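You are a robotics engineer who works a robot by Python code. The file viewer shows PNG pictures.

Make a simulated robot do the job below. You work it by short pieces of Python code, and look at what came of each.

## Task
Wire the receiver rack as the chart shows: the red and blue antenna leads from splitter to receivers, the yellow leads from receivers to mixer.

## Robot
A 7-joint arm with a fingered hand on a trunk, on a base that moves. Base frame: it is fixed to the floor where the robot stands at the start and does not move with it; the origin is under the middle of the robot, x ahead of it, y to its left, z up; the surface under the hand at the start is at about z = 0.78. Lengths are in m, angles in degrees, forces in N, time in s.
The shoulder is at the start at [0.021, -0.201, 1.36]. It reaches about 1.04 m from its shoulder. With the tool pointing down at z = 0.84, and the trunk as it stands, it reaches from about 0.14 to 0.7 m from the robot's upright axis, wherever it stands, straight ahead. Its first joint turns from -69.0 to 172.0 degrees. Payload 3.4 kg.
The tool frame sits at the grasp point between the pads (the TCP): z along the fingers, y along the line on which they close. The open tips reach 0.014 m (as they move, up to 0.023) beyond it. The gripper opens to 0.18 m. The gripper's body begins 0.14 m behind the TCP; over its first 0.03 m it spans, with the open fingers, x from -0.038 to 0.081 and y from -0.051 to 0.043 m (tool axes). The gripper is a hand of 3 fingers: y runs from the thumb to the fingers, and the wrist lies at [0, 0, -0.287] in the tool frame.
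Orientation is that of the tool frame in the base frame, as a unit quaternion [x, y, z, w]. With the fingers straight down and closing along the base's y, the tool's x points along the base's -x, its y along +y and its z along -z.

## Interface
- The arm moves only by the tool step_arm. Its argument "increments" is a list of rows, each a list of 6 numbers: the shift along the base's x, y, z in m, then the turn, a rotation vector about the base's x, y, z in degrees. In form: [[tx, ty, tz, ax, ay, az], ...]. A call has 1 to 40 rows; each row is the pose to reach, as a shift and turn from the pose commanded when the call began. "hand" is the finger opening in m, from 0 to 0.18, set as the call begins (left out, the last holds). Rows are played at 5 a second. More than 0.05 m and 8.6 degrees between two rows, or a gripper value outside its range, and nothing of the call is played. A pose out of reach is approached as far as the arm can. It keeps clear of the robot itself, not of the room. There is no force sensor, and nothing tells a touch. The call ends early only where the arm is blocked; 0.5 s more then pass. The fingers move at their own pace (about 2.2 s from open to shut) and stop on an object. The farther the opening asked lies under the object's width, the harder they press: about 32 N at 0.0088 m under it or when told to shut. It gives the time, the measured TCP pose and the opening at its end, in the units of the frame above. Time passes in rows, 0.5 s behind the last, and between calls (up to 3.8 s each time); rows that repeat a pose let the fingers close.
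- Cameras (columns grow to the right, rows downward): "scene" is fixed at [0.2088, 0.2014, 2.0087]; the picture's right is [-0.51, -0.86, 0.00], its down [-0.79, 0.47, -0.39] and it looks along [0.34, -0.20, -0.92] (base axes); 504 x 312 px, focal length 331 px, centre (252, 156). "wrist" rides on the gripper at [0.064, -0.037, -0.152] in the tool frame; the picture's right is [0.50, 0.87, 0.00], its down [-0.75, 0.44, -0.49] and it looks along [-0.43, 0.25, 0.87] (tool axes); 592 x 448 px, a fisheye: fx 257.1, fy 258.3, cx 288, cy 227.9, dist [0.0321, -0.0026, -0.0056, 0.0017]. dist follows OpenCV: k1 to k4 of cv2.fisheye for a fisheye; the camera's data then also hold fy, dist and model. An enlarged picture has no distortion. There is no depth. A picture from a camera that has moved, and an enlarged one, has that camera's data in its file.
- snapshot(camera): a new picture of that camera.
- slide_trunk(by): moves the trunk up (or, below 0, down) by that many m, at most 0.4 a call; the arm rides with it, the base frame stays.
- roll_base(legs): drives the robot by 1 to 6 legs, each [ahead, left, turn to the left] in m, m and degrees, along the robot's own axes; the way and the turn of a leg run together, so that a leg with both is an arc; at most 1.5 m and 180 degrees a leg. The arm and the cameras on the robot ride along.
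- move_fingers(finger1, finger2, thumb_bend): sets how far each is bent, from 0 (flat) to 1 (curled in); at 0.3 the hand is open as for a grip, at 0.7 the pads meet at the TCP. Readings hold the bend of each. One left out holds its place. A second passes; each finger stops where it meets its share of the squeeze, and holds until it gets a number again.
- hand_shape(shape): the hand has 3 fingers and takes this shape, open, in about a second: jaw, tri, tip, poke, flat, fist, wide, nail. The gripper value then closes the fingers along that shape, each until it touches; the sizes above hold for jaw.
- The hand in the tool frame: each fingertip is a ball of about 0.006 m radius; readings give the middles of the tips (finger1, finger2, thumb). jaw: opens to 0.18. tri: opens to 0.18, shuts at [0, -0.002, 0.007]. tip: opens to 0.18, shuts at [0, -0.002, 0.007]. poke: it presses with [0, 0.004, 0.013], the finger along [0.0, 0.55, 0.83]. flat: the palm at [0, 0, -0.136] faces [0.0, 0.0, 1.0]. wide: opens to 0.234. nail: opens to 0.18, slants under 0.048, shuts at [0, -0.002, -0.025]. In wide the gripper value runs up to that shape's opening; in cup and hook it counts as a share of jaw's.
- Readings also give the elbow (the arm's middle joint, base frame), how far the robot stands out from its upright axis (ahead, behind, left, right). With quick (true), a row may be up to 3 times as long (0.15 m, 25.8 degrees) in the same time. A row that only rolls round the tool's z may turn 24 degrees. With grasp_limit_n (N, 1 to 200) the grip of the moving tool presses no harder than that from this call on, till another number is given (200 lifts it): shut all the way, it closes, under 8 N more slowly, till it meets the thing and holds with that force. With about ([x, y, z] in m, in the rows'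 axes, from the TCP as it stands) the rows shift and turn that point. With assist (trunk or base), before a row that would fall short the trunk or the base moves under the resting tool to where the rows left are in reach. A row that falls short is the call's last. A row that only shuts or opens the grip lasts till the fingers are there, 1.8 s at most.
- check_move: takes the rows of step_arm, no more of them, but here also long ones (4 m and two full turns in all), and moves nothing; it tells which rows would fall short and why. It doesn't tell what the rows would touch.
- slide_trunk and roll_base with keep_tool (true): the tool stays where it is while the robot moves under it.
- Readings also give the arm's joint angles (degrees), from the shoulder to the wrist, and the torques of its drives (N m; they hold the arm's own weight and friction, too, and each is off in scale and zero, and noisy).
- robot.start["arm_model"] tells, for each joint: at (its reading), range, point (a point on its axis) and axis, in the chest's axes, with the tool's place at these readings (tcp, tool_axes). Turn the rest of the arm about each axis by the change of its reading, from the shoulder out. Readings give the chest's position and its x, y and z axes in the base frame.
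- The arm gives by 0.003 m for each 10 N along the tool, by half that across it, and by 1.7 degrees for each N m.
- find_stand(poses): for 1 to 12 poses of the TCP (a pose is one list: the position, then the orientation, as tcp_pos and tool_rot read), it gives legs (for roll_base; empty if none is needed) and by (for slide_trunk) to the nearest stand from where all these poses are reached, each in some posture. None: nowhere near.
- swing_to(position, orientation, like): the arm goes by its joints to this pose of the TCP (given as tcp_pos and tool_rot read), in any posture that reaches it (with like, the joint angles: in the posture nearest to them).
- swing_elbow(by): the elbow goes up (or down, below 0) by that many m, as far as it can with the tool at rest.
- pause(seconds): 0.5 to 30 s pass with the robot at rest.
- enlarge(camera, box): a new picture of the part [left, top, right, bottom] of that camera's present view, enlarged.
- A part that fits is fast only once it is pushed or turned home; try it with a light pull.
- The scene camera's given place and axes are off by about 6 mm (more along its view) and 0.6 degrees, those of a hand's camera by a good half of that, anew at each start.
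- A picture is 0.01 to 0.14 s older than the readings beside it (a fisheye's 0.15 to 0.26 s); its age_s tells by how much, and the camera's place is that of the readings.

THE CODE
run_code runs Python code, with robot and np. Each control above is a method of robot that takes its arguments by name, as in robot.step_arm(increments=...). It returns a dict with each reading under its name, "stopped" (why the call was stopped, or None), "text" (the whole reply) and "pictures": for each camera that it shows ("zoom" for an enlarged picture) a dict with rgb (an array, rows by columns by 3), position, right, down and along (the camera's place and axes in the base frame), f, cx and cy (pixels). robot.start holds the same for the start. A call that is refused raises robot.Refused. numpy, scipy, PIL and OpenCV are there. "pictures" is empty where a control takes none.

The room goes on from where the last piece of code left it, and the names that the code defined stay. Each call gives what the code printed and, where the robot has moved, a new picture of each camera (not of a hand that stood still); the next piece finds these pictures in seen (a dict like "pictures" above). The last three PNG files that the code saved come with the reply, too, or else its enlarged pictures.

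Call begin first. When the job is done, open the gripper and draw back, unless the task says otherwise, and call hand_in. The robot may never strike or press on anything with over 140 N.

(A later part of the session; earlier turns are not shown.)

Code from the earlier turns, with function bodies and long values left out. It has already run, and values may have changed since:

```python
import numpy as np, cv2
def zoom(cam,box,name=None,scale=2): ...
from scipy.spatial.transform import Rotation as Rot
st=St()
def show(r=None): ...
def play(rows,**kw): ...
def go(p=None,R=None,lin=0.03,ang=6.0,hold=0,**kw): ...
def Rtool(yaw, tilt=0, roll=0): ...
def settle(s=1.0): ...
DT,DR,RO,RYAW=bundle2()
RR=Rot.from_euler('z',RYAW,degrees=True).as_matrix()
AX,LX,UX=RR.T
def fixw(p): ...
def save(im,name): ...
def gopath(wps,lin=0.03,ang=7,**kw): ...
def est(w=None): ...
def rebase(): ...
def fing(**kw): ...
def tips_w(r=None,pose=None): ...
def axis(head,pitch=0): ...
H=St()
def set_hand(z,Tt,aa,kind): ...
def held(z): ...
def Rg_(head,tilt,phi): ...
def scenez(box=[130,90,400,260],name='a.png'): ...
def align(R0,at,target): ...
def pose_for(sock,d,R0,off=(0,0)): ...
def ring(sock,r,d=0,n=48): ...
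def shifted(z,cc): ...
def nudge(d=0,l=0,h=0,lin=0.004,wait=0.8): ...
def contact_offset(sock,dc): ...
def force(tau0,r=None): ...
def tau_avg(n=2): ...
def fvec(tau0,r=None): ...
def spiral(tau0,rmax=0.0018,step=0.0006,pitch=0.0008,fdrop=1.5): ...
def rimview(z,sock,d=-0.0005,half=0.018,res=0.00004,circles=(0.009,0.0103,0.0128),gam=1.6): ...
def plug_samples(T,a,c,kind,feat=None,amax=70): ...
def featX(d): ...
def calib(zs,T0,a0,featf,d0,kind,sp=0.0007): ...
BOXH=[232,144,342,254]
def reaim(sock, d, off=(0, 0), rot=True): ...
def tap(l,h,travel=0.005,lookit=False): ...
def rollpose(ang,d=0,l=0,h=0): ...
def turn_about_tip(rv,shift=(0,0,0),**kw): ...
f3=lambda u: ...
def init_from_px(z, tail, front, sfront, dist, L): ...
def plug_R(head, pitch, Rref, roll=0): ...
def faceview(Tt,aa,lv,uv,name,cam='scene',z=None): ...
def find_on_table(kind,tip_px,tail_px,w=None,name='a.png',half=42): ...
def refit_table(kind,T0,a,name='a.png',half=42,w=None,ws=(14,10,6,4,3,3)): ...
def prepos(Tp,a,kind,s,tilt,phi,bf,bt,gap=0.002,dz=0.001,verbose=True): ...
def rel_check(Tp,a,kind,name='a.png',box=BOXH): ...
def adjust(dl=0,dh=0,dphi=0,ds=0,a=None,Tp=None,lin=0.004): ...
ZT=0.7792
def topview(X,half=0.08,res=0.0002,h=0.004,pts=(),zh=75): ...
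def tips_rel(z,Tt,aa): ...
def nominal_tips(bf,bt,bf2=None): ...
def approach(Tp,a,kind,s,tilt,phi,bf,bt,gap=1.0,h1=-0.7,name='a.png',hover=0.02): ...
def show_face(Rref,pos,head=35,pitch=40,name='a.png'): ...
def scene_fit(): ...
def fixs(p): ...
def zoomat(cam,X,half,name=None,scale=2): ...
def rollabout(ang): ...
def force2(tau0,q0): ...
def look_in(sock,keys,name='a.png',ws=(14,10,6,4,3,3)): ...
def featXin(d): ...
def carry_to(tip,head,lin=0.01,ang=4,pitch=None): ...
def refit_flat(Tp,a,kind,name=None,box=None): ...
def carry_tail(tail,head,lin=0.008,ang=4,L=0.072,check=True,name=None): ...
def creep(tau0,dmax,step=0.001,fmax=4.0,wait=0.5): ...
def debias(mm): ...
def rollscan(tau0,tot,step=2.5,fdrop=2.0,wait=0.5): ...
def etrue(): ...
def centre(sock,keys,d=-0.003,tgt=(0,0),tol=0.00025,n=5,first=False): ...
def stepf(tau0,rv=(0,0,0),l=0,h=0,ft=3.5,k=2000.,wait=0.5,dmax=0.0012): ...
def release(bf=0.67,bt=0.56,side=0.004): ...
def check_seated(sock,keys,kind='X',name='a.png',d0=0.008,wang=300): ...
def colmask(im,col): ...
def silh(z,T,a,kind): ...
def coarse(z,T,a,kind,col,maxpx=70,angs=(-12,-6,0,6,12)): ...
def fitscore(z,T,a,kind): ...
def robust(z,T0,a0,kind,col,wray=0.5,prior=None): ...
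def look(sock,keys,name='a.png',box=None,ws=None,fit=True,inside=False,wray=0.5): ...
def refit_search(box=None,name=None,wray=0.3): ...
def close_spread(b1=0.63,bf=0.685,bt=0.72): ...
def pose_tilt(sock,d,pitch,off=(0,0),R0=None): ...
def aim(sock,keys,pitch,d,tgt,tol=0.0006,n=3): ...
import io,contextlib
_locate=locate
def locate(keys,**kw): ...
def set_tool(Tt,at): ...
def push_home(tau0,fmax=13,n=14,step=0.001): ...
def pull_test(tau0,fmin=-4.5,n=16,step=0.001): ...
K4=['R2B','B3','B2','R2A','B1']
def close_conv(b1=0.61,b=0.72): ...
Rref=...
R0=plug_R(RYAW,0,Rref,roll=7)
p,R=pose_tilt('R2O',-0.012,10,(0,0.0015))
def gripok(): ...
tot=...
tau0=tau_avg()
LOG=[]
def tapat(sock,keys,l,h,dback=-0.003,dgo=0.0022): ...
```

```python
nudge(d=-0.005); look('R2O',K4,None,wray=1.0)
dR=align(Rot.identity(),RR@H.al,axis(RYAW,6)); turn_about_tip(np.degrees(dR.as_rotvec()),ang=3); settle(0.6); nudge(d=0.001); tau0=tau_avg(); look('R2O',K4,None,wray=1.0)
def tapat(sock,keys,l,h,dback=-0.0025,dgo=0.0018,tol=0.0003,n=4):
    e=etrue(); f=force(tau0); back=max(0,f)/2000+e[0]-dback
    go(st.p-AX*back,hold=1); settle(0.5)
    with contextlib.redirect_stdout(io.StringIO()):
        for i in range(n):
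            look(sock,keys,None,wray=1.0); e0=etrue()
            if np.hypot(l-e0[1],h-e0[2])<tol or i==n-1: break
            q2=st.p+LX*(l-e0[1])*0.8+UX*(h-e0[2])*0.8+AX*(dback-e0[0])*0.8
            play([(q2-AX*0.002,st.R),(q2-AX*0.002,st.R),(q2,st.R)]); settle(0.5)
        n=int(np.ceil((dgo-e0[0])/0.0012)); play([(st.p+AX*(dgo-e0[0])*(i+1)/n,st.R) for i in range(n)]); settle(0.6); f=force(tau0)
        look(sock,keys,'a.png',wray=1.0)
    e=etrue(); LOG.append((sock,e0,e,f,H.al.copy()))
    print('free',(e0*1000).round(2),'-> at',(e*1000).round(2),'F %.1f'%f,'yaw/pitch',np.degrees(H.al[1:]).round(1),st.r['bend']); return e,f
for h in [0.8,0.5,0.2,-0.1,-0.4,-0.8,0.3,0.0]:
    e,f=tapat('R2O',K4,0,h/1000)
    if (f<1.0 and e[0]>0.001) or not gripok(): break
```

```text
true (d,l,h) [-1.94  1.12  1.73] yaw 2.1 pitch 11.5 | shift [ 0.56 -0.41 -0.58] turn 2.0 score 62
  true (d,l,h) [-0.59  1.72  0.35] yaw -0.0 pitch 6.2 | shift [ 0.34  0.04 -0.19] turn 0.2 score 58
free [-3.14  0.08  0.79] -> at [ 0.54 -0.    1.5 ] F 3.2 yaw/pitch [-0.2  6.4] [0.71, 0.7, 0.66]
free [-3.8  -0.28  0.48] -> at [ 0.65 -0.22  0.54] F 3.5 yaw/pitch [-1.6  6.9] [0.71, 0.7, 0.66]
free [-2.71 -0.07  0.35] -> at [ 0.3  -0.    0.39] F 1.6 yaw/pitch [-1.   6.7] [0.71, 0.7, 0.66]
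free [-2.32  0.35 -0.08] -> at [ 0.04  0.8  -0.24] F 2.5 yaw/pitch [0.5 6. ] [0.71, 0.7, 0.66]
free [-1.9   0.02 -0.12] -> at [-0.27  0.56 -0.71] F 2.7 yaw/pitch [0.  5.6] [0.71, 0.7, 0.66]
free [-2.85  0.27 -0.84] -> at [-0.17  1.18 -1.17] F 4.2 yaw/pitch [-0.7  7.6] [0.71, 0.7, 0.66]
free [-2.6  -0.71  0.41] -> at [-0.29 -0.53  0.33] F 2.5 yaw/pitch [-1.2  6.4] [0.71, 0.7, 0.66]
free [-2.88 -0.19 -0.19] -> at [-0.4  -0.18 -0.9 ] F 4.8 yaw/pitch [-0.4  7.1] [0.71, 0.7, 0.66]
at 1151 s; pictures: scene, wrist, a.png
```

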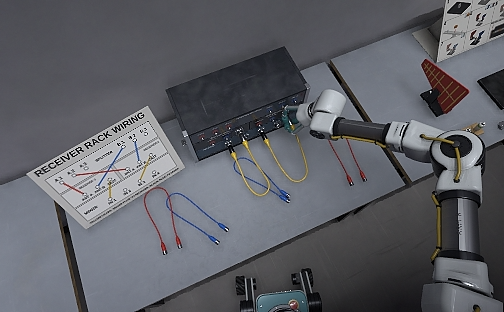

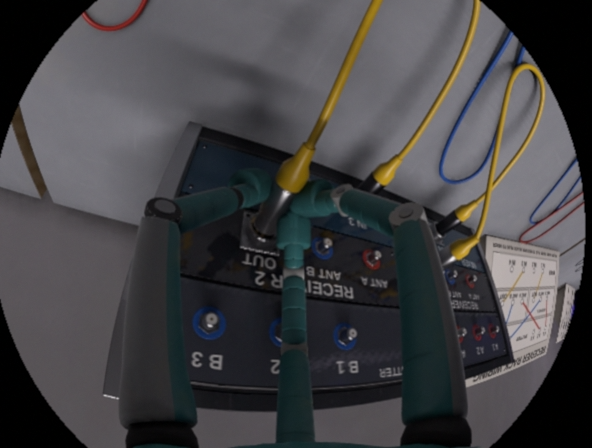

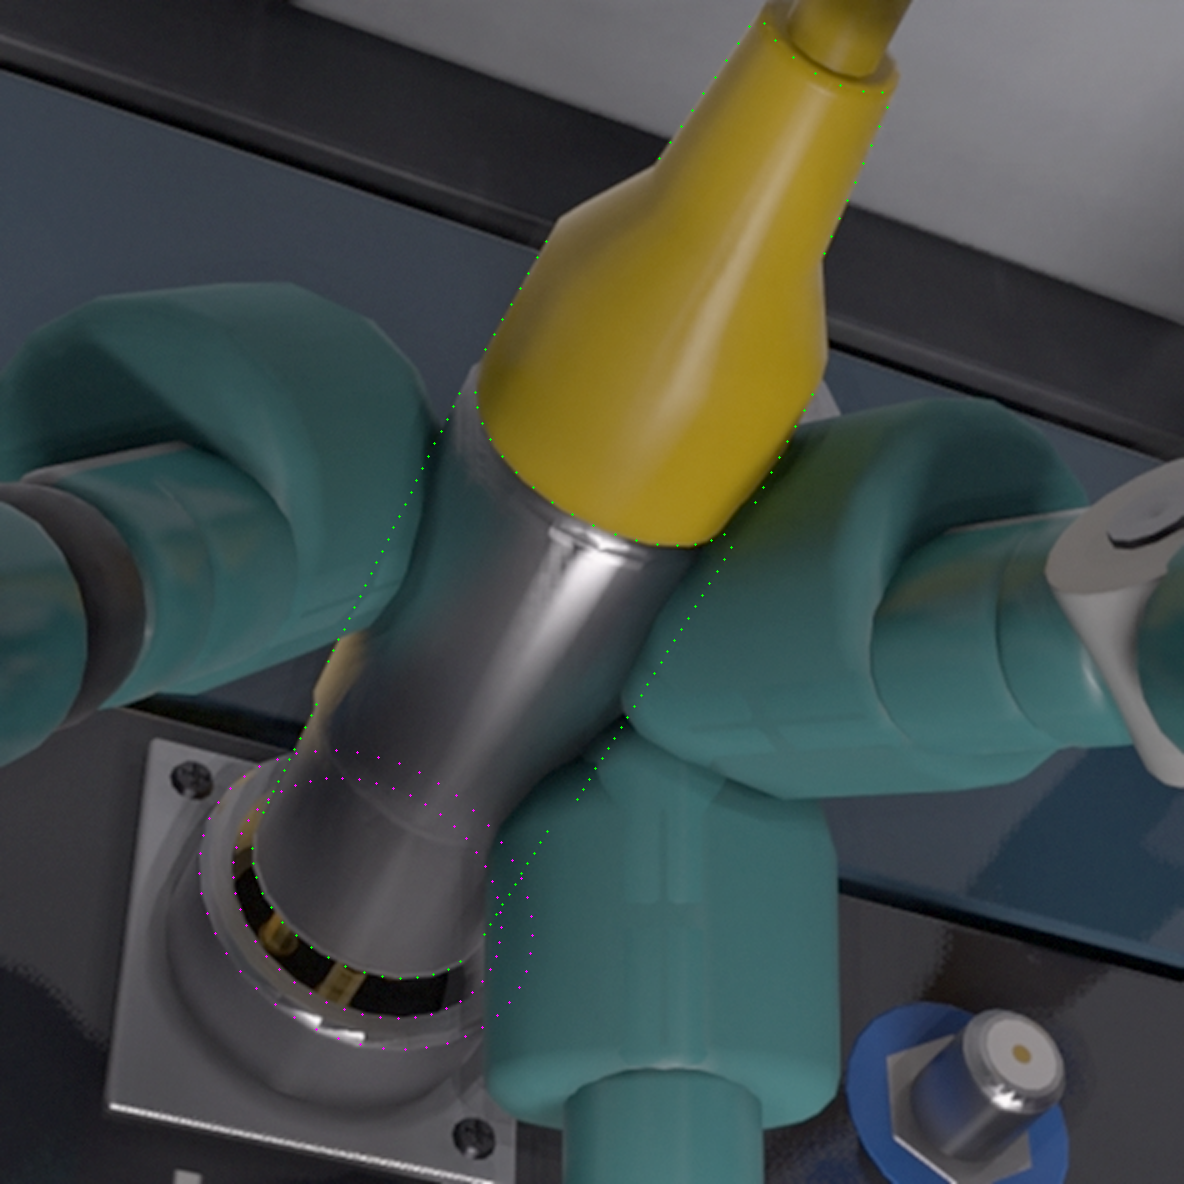

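```python
nudge(d=-0.012); refit_search(wray=0.1); print(H.Tt,H.at)
R0=Rot.from_rotvec(AX*np.radians(-45))*align(st.R,H.at,AX)
p,R=pose_tilt('R2O',-0.02,7,R0=R0); r=gopath([(p,R)],lin=0.012,ang=5); settle(0.6); rebase(); show(); refit_search(wray=0.1)
p,R=pose_tilt('R2O',-0.010,7,(0,0.001)); go(p,R,lin=0.008); settle(0.8)
aim('R2O',K4,7,-0.003,(0,0.001),tol=0.0005,n=2); tau0=tau_avg(); print(H.Tt,H.at)
for h in [1.0,0.6,0.3]:
    e,f=tapat('R2O',K4,0,h/1000)
    if (f<1.0 and e[0]>0.001) or not gripok(): break
```

```text
score 64 in tool: tip [-28.4  -7.7  21.7] axis [-0.956  0.077  0.284] moved [-1.1  0.2  1.7] turned 0.3
[-0.0284 -0.0077  0.0217] [-0.9557  0.0767  0.2843]
t 1155.8 pos [ 0.6412 -0.2098  0.8879] dp [ 0.8781  0.3705 -0.5546] drot [ 0.03 -0.01  0.04] gap 0.0104 stop None 
  q [83.1, 8.4, -126.7, 80.9, 48.6, -74.1, -12.3] tau [23.13, -1.09, 6.36, -1.66, -0.98, -0.41, -0.01]
  score 58 in tool: tip [-27.8  -8.   20.8] axis [-0.953  0.069  0.296] moved [ 0.6 -0.3 -0.9] turned 0.8
  true (d,l,h) [-8.5   0.14  0.52] yaw 0.0 pitch 7.3 | shift [ 0.5  -0.31 -0.21] turn 0.3 score 61
  true (d,l,h) [-2.64  0.71  2.15] yaw -0.0 pitch 6.9 | shift [-0.99  0.42  0.6 ] turn 0.4 score 64
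  true (d,l,h) [-2.65 -0.15  1.48] yaw -0.0 pitch 6.9 | shift [-0.09  0.03  0.05] turn 0.0 score 62
[-0.0275 -0.0082  0.0201] [-0.9517  0.0678  0.2994]
free [-2.27  0.29  0.68] -> at [ 0.29 -0.27  0.78] F 2.8 yaw/pitch [-0.9  7.5] [0.71, 0.7, 0.66]
free [-2.83 -0.02  1.  ] -> at [-0.3   0.57  0.15] F 5.3 yaw/pitch [1.1 6.7] [0.71, 0.7, 0.66]
free [-1.66  0.23  0.16] -> at [0.47 0.3  0.76] F 2.6 yaw/pitch [0.9 7.6] [0.71, 0.7, 0.66]
at 1180 s; pictures: scene, wrist, a.png
```

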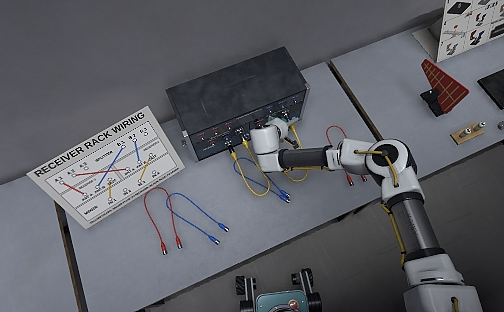

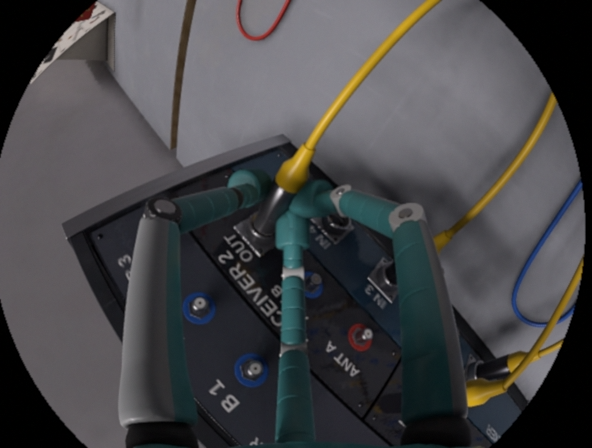

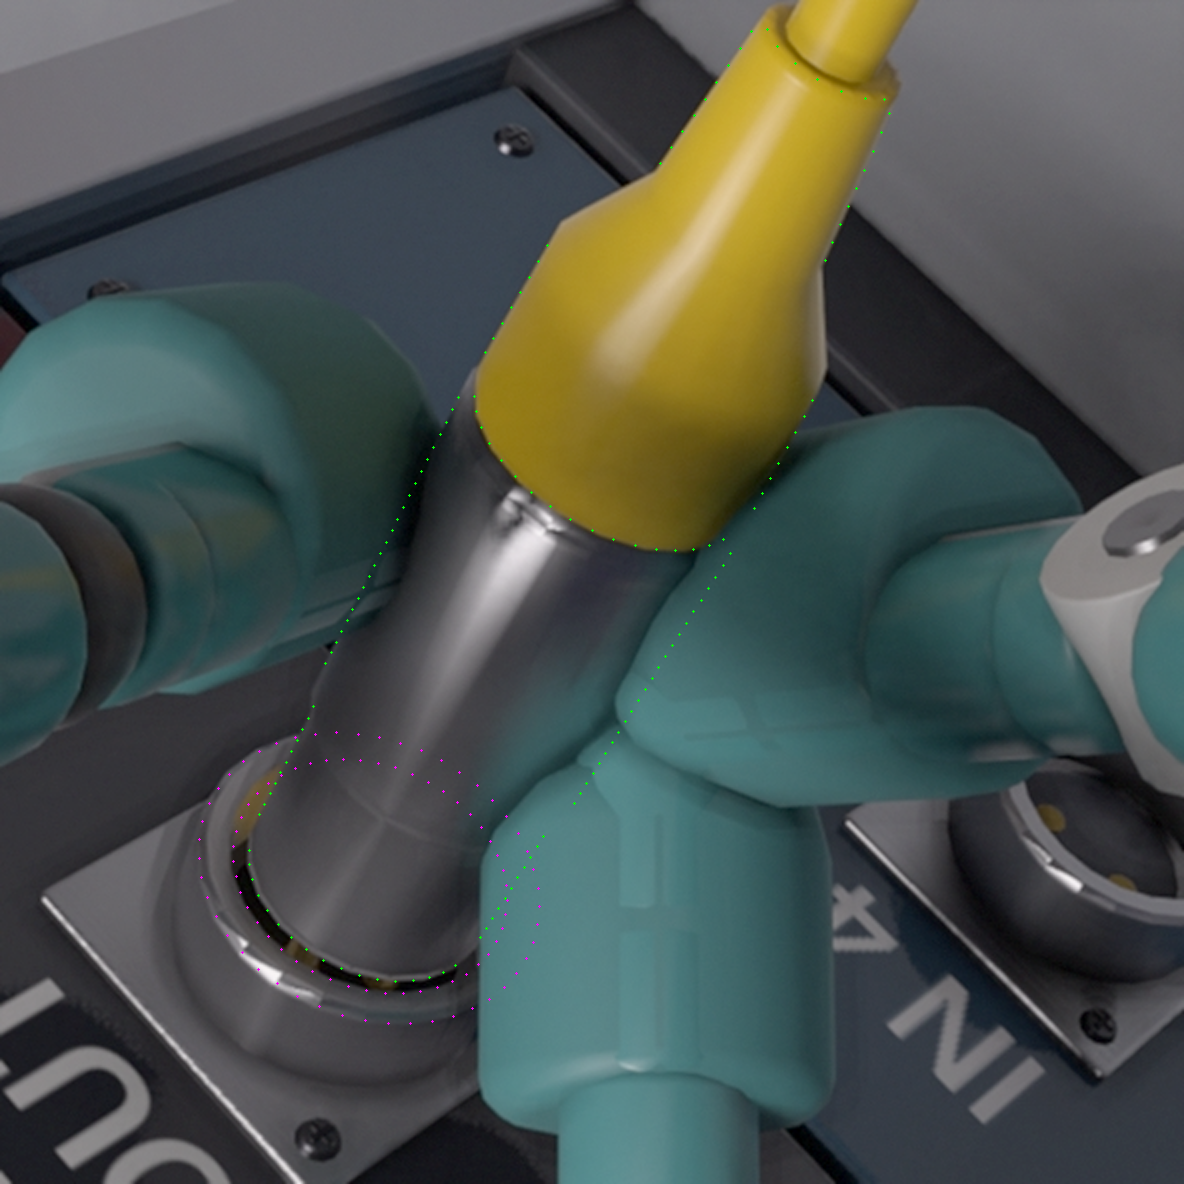

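```python
for j in range(3):
    dd,f=stepf(tau0,rv=LX*2.4-UX*0.3,ft=3.5,h=-0.0001); print('level',round(dd*1000,1),round(f,1),fvec(tau0).round(1),st.r['bend'])
look('R2O',K4,None,wray=1.0)
for j in range(6):
    nudge(d=0.001,wait=0.5); f=force(tau0); print('push',round(f,1),fvec(tau0).round(1),st.r['bend']); look('R2O',K4,wray=1.0)
    if f>11 or etrue()[0]>0.002 or not gripok() or np.abs(H.al[1:]).max()>0.1: break
```

```text
level 0.4 3.1 [ 3.4 -0.  -0.5] [0.71, 0.7, 0.66]
level 0.2 4.0 [ 3.9  0.5 -0.4] [0.71, 0.7, 0.66]
level -0.2 4.8 [ 5.2  0.3 -1.1] [0.71, 0.7, 0.66]
  true (d,l,h) [ 1.11  0.05 -0.11] yaw 0.3 pitch 1.5 | shift [ 0.49 -0.35 -0.08] turn 1.3 score 65
push 5.5 [ 6.2 -0.2 -1.4] [0.71, 0.7, 0.66]
  true (d,l,h) [ 1.14  0.01 -0.15] yaw 0.5 pitch 1.5 | shift [ 0.05  0.06 -0.08] turn 0.2 score 64
push 7.0 [ 7.4  0.1 -1.1] [0.71, 0.7, 0.66]
  true (d,l,h) [ 1.33  0.   -0.18] yaw 1.3 pitch 3.0 | shift [-0.26  0.38  0.73] turn 1.7 score 65
push 9.2 [ 9.5 -0.  -0.7] [0.71, 0.7, 0.66]
  true (d,l,h) [ 1.33  0.14 -0.01] yaw 1.5 pitch 3.3 | shift [-0.54  0.09  0.39] turn 0.4 score 64
push 10.4 [11.1 -0.6 -1.1] [0.71, 0.7, 0.66]
  true (d,l,h) [ 1.35  0.12 -0.01] yaw 1.6 pitch 3.6 | shift [-0.21  0.14  0.08] turn 0.4 score 64
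push 13.0 [13.6 -0.7 -0.8] [0.71, 0.71, 0.66]
  true (d,l,h) [ 1.27  0.18 -0.08] yaw 1.7 pitch 3.8 | shift [-0.4   0.09  0.05] turn 0.4 score 64
at 1189 s; pictures: scene, wrist, a.png
```

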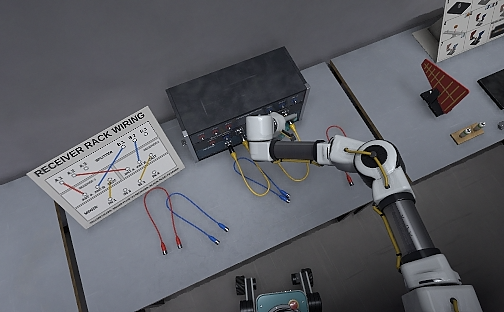

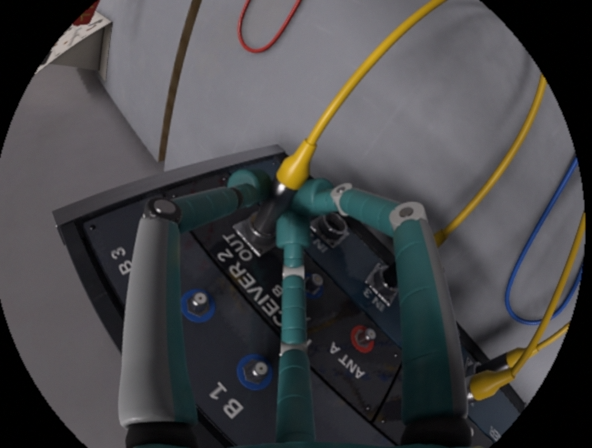

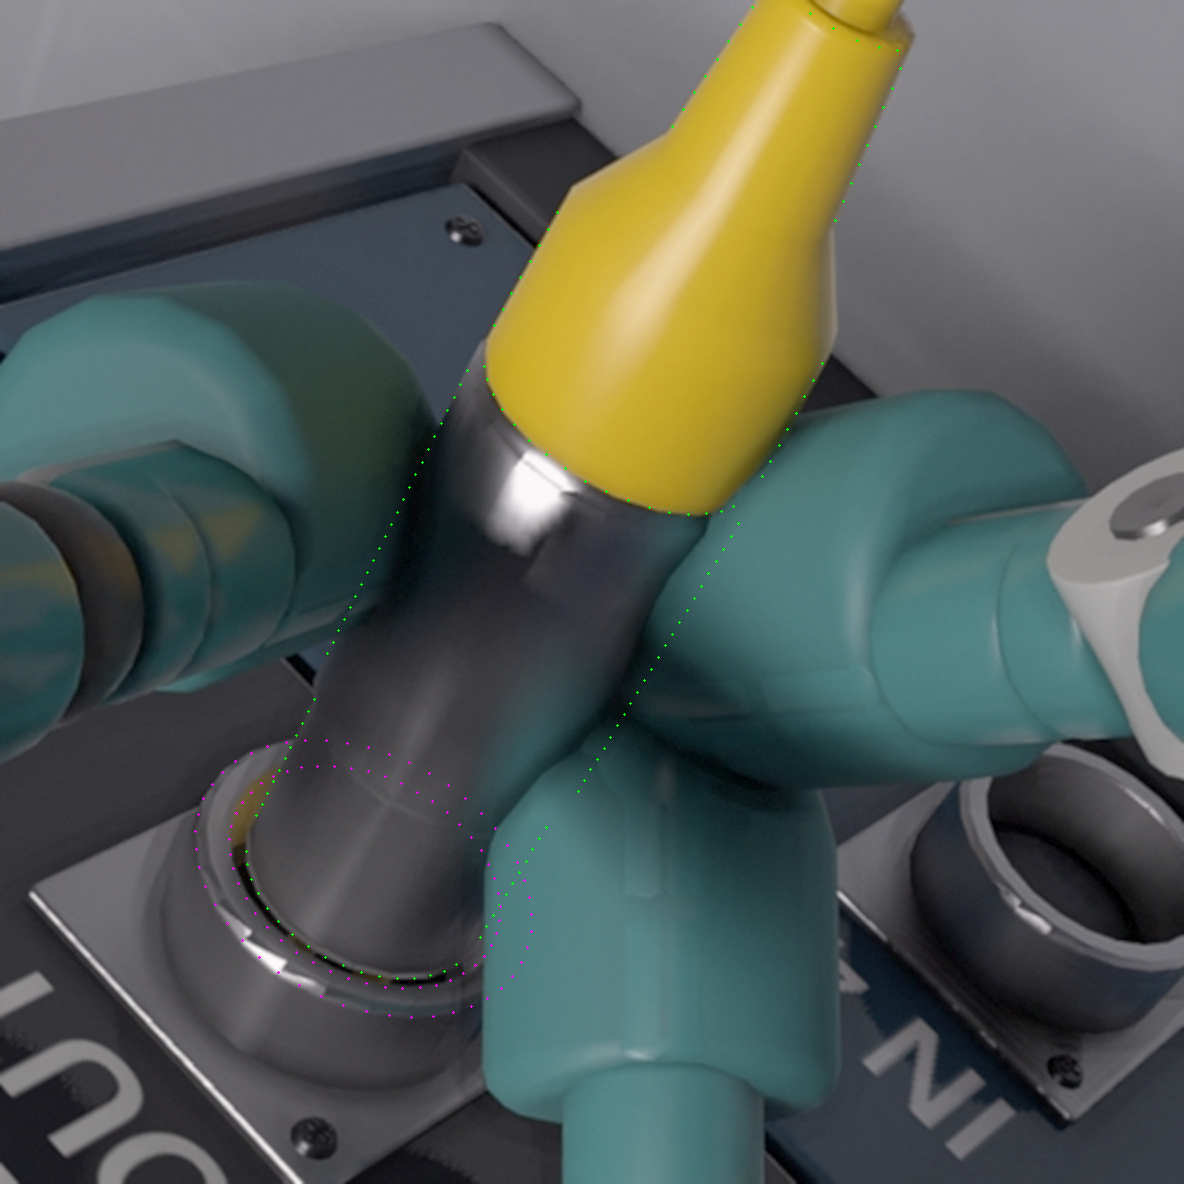

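```python
nudge(d=-0.0035,wait=0.5); print(force(tau0))
def rollsearch(sock,keys,tot,step=2.0,ft=5.0,every=4,din=0.0028):
    n=int(round(abs(tot)/step)); sg=np.sign(tot); out=[]; ang=0
    for i in range(n):
        dd,f=stepf(tau0,rv=AX*step*sg,ft=ft,dmax=0.001); ang+=step*sg; out.append(round(f,1))
        if f<1.5 or i%every==every-1:
            print('roll',ang,out); out=[]
            look(sock,keys,'a.png',wray=1.0)
            if etrue()[0]>din or not gripok(): return ang
            # keep the plug square to the socket by moving the grip about the captured tip
            al=np.degrees(H.al[1:]); e=etrue()
            turn_about_tip(LX*np.clip(al[1]-1.0,-2,2)*0.7-UX*np.clip(al[0],-2,2)*0.7,shift=(0,-e[1]*0.7,-e[2]*0.7),ang=3)
    return ang
ang=rollsearch('R2O',K4,48)
```

```text
7.409162272864946
roll 8.0 [4.7, 4.8, 4.4, 5.7]
  cam corr (d,l,h) [1.59 4.56 0.33] {'B2': 0.09, 'R2A': 0.12}
  true (d,l,h) [ 1.09  5.61 -0.95] yaw 3.2 pitch 3.4 | shift [-0.17 -0.1  -0.66] turn 1.8 score 63
roll 16.0 [5.2, 3.4, 3.8, 5.1]
  true (d,l,h) [ 0.37 -7.44  3.08] yaw -3.0 pitch 1.7 | shift [-0.24 -4.35  0.89] turn 3.9 score 54
roll 24.0 [5.8, 5.2, 3.7, 4.6]
  true (d,l,h) [ 0.46 -5.02  1.54] yaw -5.4 pitch 2.5 | shift [ 0.18 -2.49  1.12] turn 3.9 score 58
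roll 32.0 [6.0, 5.4, 4.6, 4.7]
  true (d,l,h) [ 0.44 -3.11  0.53] yaw -6.6 pitch 0.6 | shift [ 0.08 -1.67  0.3 ] turn 2.7 score 62
roll 40.0 [6.2, 5.2, 6.1, 5.0]
  true (d,l,h) [ 0.33 -1.2   0.11] yaw -7.3 pitch 0.7 | shift [-0.07 -1.02  0.16] turn 2.1 score 63
roll 48.0 [4.9, 7.3, 5.2, 6.1]
  true (d,l,h) [-0.3   1.46  0.66] yaw -3.9 pitch 0.8 | shift [0.15 1.18 0.03] turn 2.0 score 70
at 1223 s; pictures: scene, wrist, a.png
```

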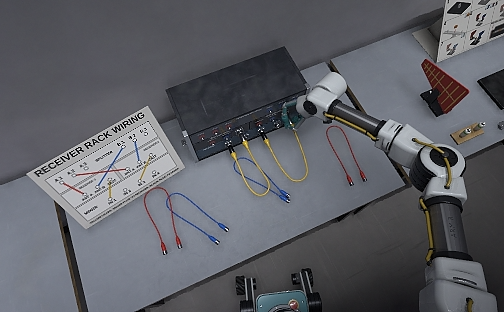

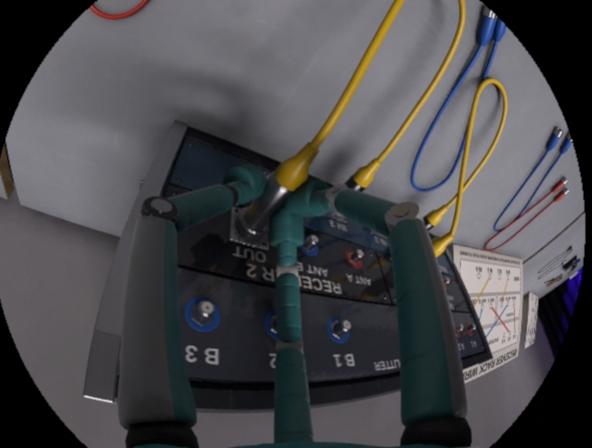

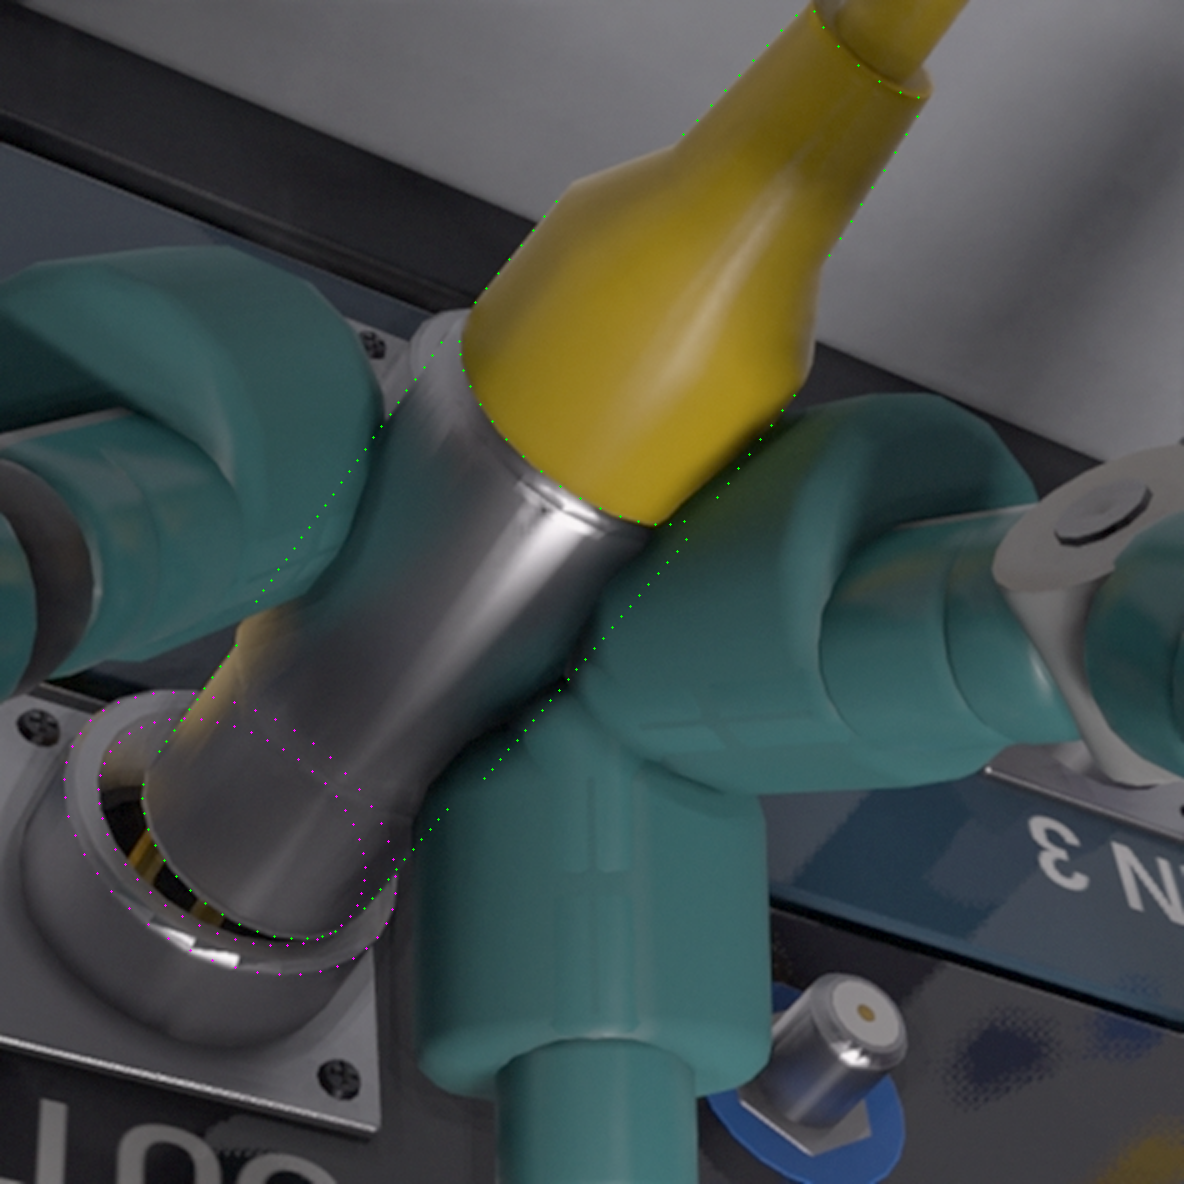

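```python
nudge(d=-0.01); go(st.p-AX*0.035,lin=0.012); settle(0.5); refit_search(wray=0.1)
Rref=plug_R(RYAW,0,st.R); print('hand lean',np.degrees(np.arcsin(Rref.apply([0,0,1])@LX)))
zs,Tt,aa=show_face(Rref,np.array([0.59,-0.21,0.90]),head=5,pitch=45,name='a.png'); show()
```

```text
score 80 in tool: tip [-27.9 -17.5  18.4] axis [-0.971 -0.103  0.217] moved [-0.4 -0.7 -0.1] turned 1.6
hand lean 16.008146085059312
fit tip [ 0.6252 -0.2175  0.9129] head 4.8 pitch 43.1 n 83 med 0.27 sd [0.26 0.12 0.06 0.06 0.1 ]
  in tool: tip [-27.3 -18.1  18.1] axis [-0.962 -0.113  0.248] moved [ 0.6 -0.6 -0.3] turned 2.0
t 1230.8 pos [ 0.5893 -0.2086  0.9002] dp [-0.7  1.4  0.2] drot [0.29 0.05 0.28] gap 0.0118 stop None 
  q [49.7, 50.0, -86.6, 95.9, 38.0, -7.3, -59.7] tau [16.73, 4.35, 7.11, 4.39, -0.85, 0.59, 0.04]
at 1231 s; pictures: scene, wrist, a.png
```

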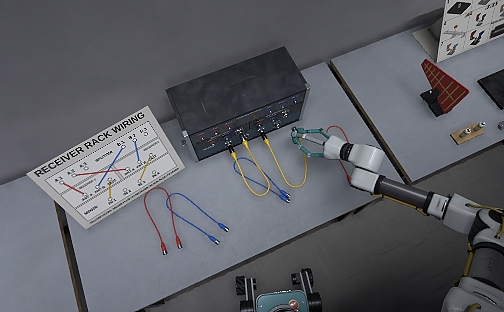

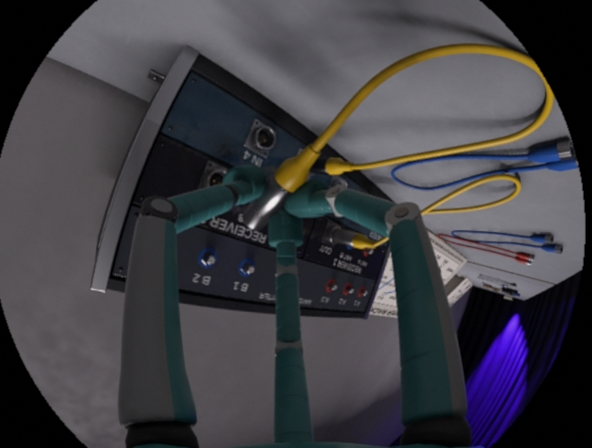

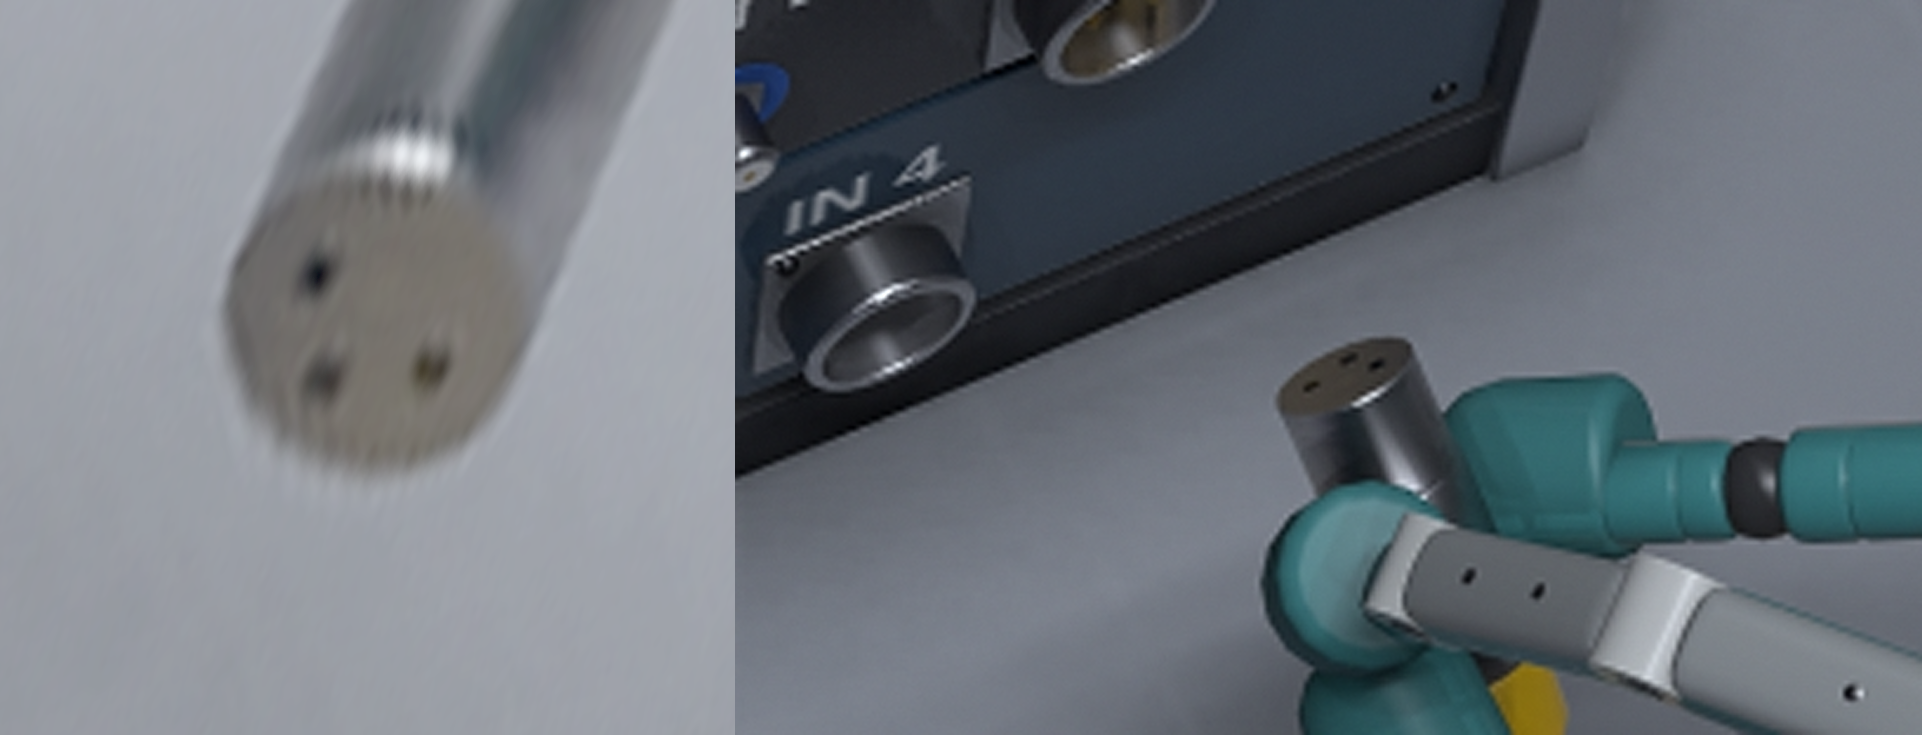

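```python
_loc0=_locate
def locate(keys,**kw):
    with contextlib.redirect_stdout(io.StringIO()) as s: cc=_loc0(keys,**kw)
    t=s.getvalue(); H.loc=t
    if t.count(':')<3 or np.linalg.norm(cc)>0.0035: print(t,end='')
    H.ccok=(t.count(':')>=2 and np.linalg.norm(cc)<0.0035)
    return cc
R1=plug_R(-38,0,Rref,roll=-40)
p2=np.array([0.625,-0.265,0.86])-R1.apply(H.Tt); p3=np.array([0.630,-0.280,0.795])-R1.apply(H.Tt)
print(p3+R1.apply(np.array(st.r['fingertips'])))
r=gopath([(p2,R1),(p3,R1)],lin=0.012,ang=5); settle(0.6); show()
z,Tt,aa=refit_search(name='a.png'); print(Tt,np.degrees(aa[2])); print(tips_w(pose=est()))
```

```text
[[ 0.6144 -0.2475  0.7954]
 [ 0.618  -0.2528  0.7954]
 [ 0.6021 -0.2726  0.7997]]
t 1237.0 pos [ 0.6149 -0.2457  0.799 ] dp [-0.1352  0.1716  0.4336] drot [0.25 0.04 0.06] gap 0.0118 stop None 
  q [59.7, -2.0, -86.4, 38.0, 41.7, -81.6, -36.8] tau [23.09, -2.35, 3.54, 2.95, -1.17, -0.3, 0.08]
  score 76 in tool: tip [-27.4 -18.4  18.8] axis [-0.959 -0.126  0.253] moved [-0.1 -0.2  0.7] turned 0.8
[ 0.6305 -0.2823  0.7944] -0.13716142030481368
[[ 0.6147 -0.2482  0.7956]
 [ 0.6183 -0.2535  0.7956]
 [ 0.6024 -0.2733  0.7999]]
at 1237 s; pictures: scene, wrist, a.png
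```

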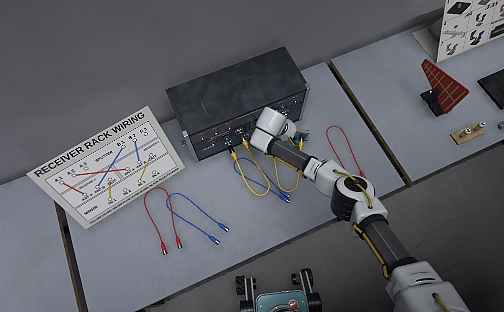

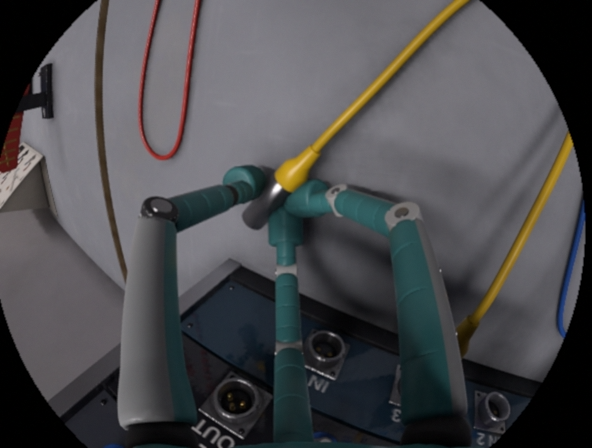

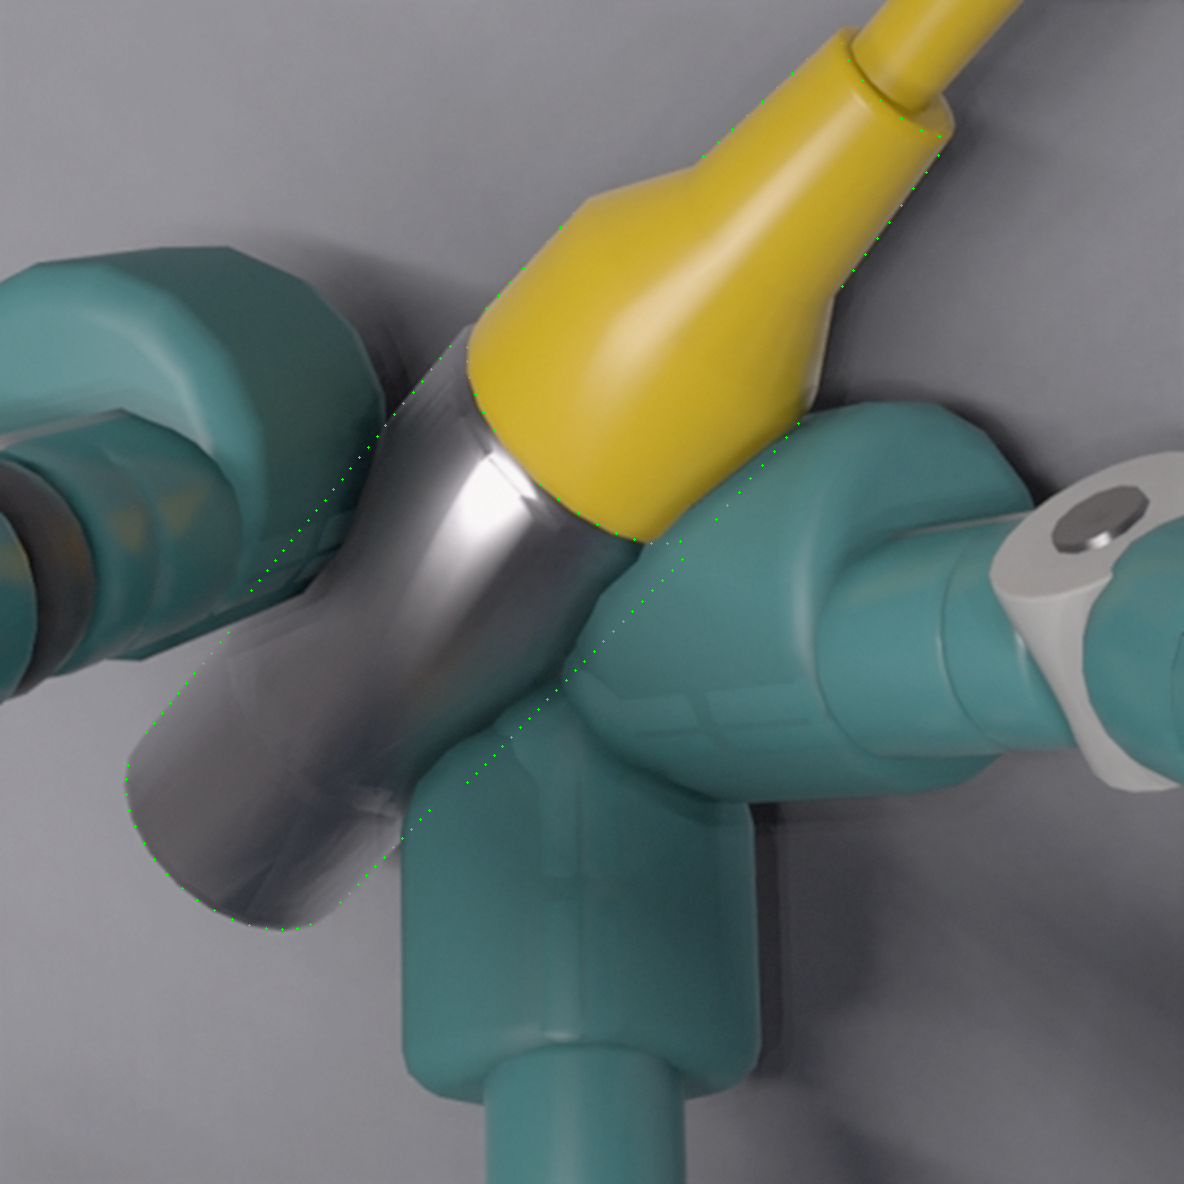

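```python
go(st.p+[0,0,-0.0055],lin=0.003); settle(0.5); show()
fing(finger1=0.68,finger2=0.68,thumb_bend=0.57); settle(0.5)
go(st.p+[0,0,0.025],lin=0.008); r=gopath([(np.array([0.60,-0.255,0.85]),Rtool(-38,22))],ang=5); settle(0.8); rebase(); show()
fing(finger1=0.67,finger2=0.67,thumb_bend=0.585)
Tp,a=refit_table('X',np.array([0.631,-0.281,ZT+0.0093]),axis(-38),name='b.png',ws=(40,30,20,14,10,6,4,3,3))
```

```text
t 1238.4 pos [ 0.6167 -0.2452  0.7942] dp [1.6648 0.6716 1.1336] drot [0.25 0.06 0.16] gap 0.0118 stop None 
  q [59.6, -3.2, -86.8, 35.4, 42.0, -80.3, -37.5] tau [22.78, -2.63, 2.75, 2.89, -1.18, -0.31, 0.13]
bend [0.68, 0.7, 0.54] gap 0.0418 tips [[9.9, 6.5, 7.1], [-10.5, -0.7, 4.8], [-0.3, -50.0, 9.8]]
t 1245.1 pos [ 0.6004 -0.2534  0.8504] dp [-1.3043  0.1261  0.1772] drot [ 0.02  0.01 -0.01] gap 0.0298 stop None 
  q [52.4, 25.3, -74.0, 83.0, 35.9, -76.3, -18.8] tau [20.77, 0.75, 6.54, 5.29, -1.1, 0.08, 0.07]
bend [0.67, 0.67, 0.58] gap 0.0267 tips [[11.1, 7.2, 6.2], [-12.0, 5.6, 7.6], [0.4, -34.0, 7.9]]
fit tip [ 0.6327 -0.282   0.789 ] head -41.2 pitch -0.4 n 127 med 0.34 sd [0.19 0.1  0.21 0.03 0.09]
at 1246 s; pictures: scene, wrist, b.png
```

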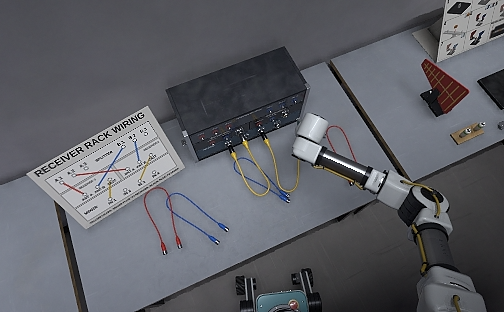

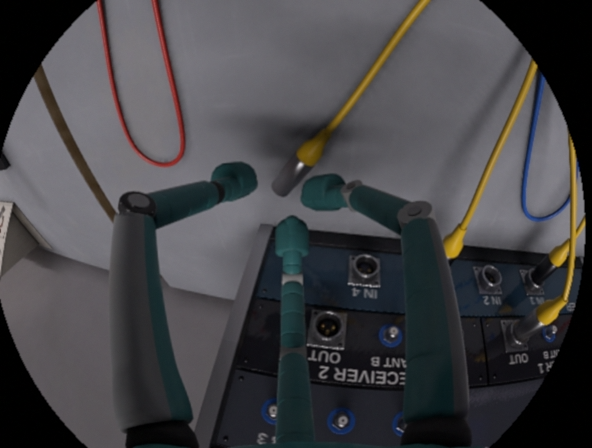

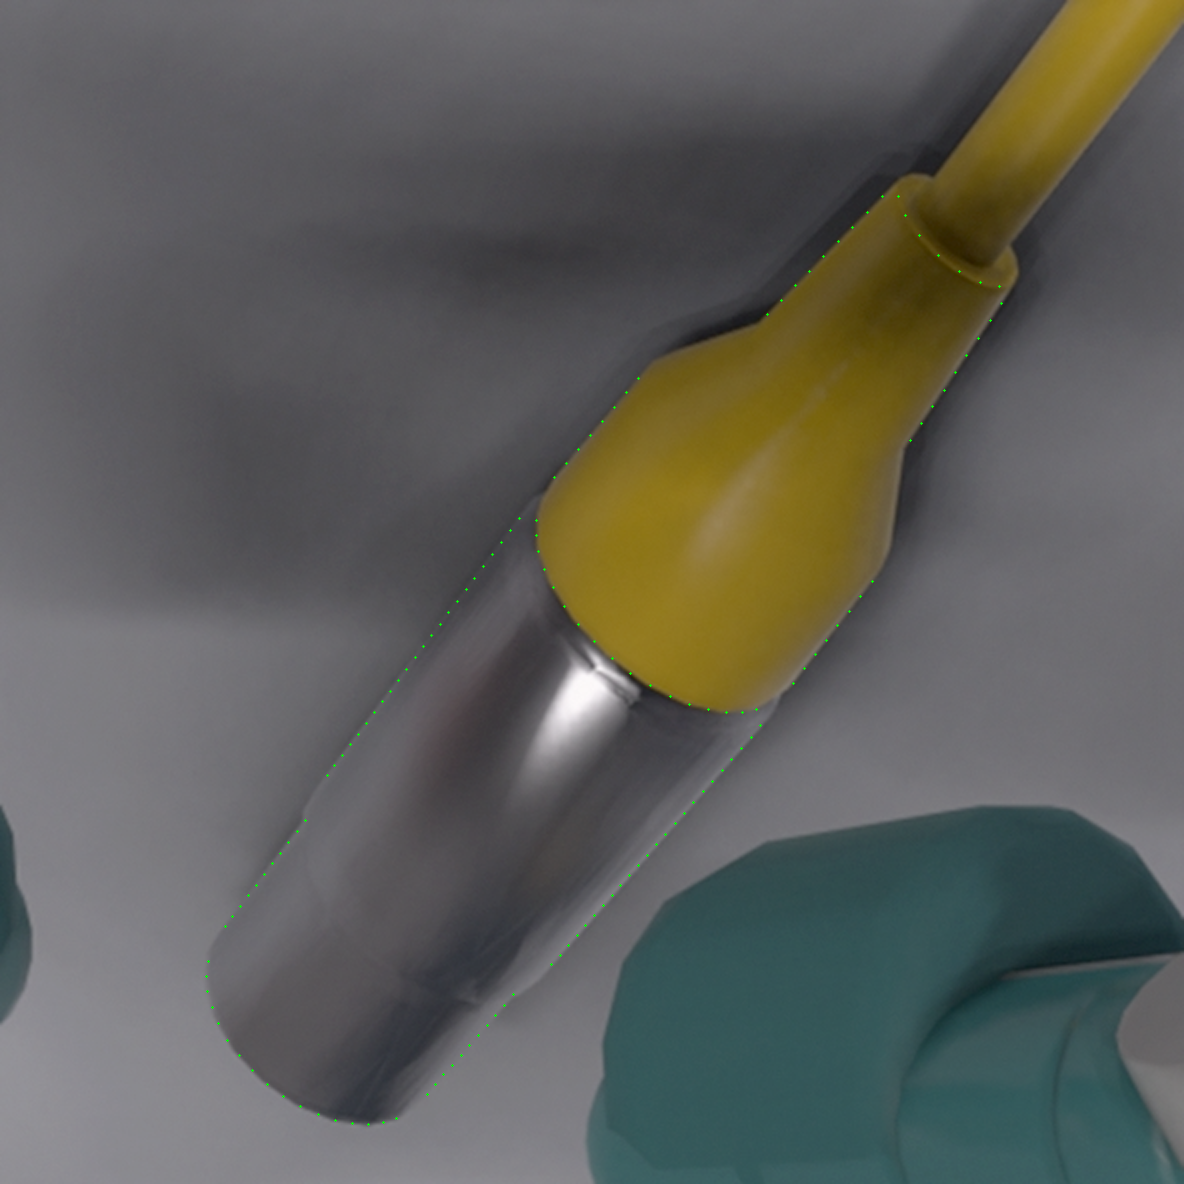

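```python
Tp,a=approach(Tp,a,'X',s=30,tilt=26,phi=6,bf=0.67,bt=0.585,h1=-0.3,name=None); show()
Tp,a=refit_flat(Tp,a,'X',None); z0=fixw(zoom('wrist',BOXH)); im0=z0['rgb']
rel_=tips_rel(z0,Tp,a)
if 14<rel_[0,1]<19 and abs(rel_[0,2])<2.5 and 27<rel_[2,0]<33:
    close_conv(); z,Tt,aa=refit_search(); 
    save((255*(np.hstack([im0,z['rgb']])/255.)**0.6).astype(np.uint8),'b.png')
    go(st.p+[0,0,0.008],lin=0.003); settle(0.6); z,Tt,aa=refit_search(); print(tips_rel(z,Tt,aa).round(1))
    go(st.p+[-0.01,0.01,0.05],lin=0.01); settle(0.5); refit_search()
    Rref=plug_R(RYAW,0,st.R); print('hand lean',np.degrees(np.arcsin(Rref.apply([0,0,1])@LX)))
    zs,Tt,aa=show_face(Rref,np.array([0.59,-0.21,0.90]),head=5,pitch=42,name='a.png'); show()
```

```text
fit tip [ 0.6316 -0.2825  0.7888] head -41.3 pitch -0.3 n 129 med 0.28 sd [0.16 0.1  0.14 0.03 0.06]
  tips (s,l,h) [[39.7, 18.5, 3.6], [19.1, 17.4, 13.7], [29.4, -21.3, 4.3]] head -41.3 z 0.7890
  tips (s,l,h) [[40.4, 17.1, -0.9], [19.7, 16.0, 9.1], [30.0, -22.7, -0.3]] head -41.3 z 0.7896
t 1250.9 pos [ 0.6129 -0.2533  0.7979] dp [ 0.5868 -0.131   0.0986] drot [ 0.18 -0.3   0.11] gap 0.0262 stop None 
  q [46.7, 24.4, -73.7, 77.9, 28.0, -64.7, -12.7] tau [19.61, 0.55, 5.97, 5.86, -1.06, 0.12, 0.06]
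fit tip [ 0.6313 -0.2827  0.7896] head -41.3 pitch -0.3 n 130 med 0.3 sd [0.18 0.11 0.13 0.03 0.06]
[[40.5, 17.5, 0.1], [19.2, 15.0, 8.8], [30.8, -23.0, 0.5]]
bend [0.66, 0.67, 0.62] gap 0.0208 tips [[12.8, 6.8, 5.8], [-12.0, 5.6, 7.6], [0.2, -26.4, 7.7]]
bend [0.69, 0.7, 0.67] gap 0.0114 tips [[5.7, 5.7, 6.7], [-4.6, 4.6, 7.1], [0.3, -19.5, 10.6]]
  settled after 0 [0.69, 0.7, 0.67] [[5.7, 5.7, 6.7], [-4.6, 4.6, 7.1], [0.3, -19.5, 10.6]]
  score 71 in tool: tip [-25.4  -7.3  25.6] axis [-0.897  0.02   0.442] moved [0.7 2.9 3.2] turned 1.2
  score 70 in tool: tip [-25.1  -7.8  25.9] axis [-0.893  0.027  0.449] moved [ 0.3 -0.5  0.3] turned 0.6
[[ 36.1  13.3   5. ]
 [ 26.   11.4  10.5]
 [ 30.  -12.8   0.7]]
  score 64 in tool: tip [-25.3  -7.6  25.7] axis [-0.9    0.032  0.434] moved [-0.2  0.2 -0.2] turned 1.0
hand lean 4.591230326585208
fit tip [ 0.6231 -0.2163  0.9148] head 2.5 pitch 41.6 n 77 med 0.36 sd [0.39 0.1  0.09 0.05 0.09]
  in tool: tip [-25.4  -8.6  26. ] axis [-0.898  0.007  0.439] moved [-0.1 -1.   0.2] turned 1.5
t 1262.2 pos [ 0.5908 -0.2102  0.9019] dp [ 0.8 -0.2  1.9] drot [ 0.66  0.02 -0.2 ] gap 0.0115 stop None 
  q [23.2, 42.0, -58.7, 90.6, -18.5, -8.2, -18.7] tau [13.87, 5.1, 6.0, 7.82, -0.63, 0.34, 0.03]
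at 1262 s; pictures: scene, wrist, b.png, a.png
```

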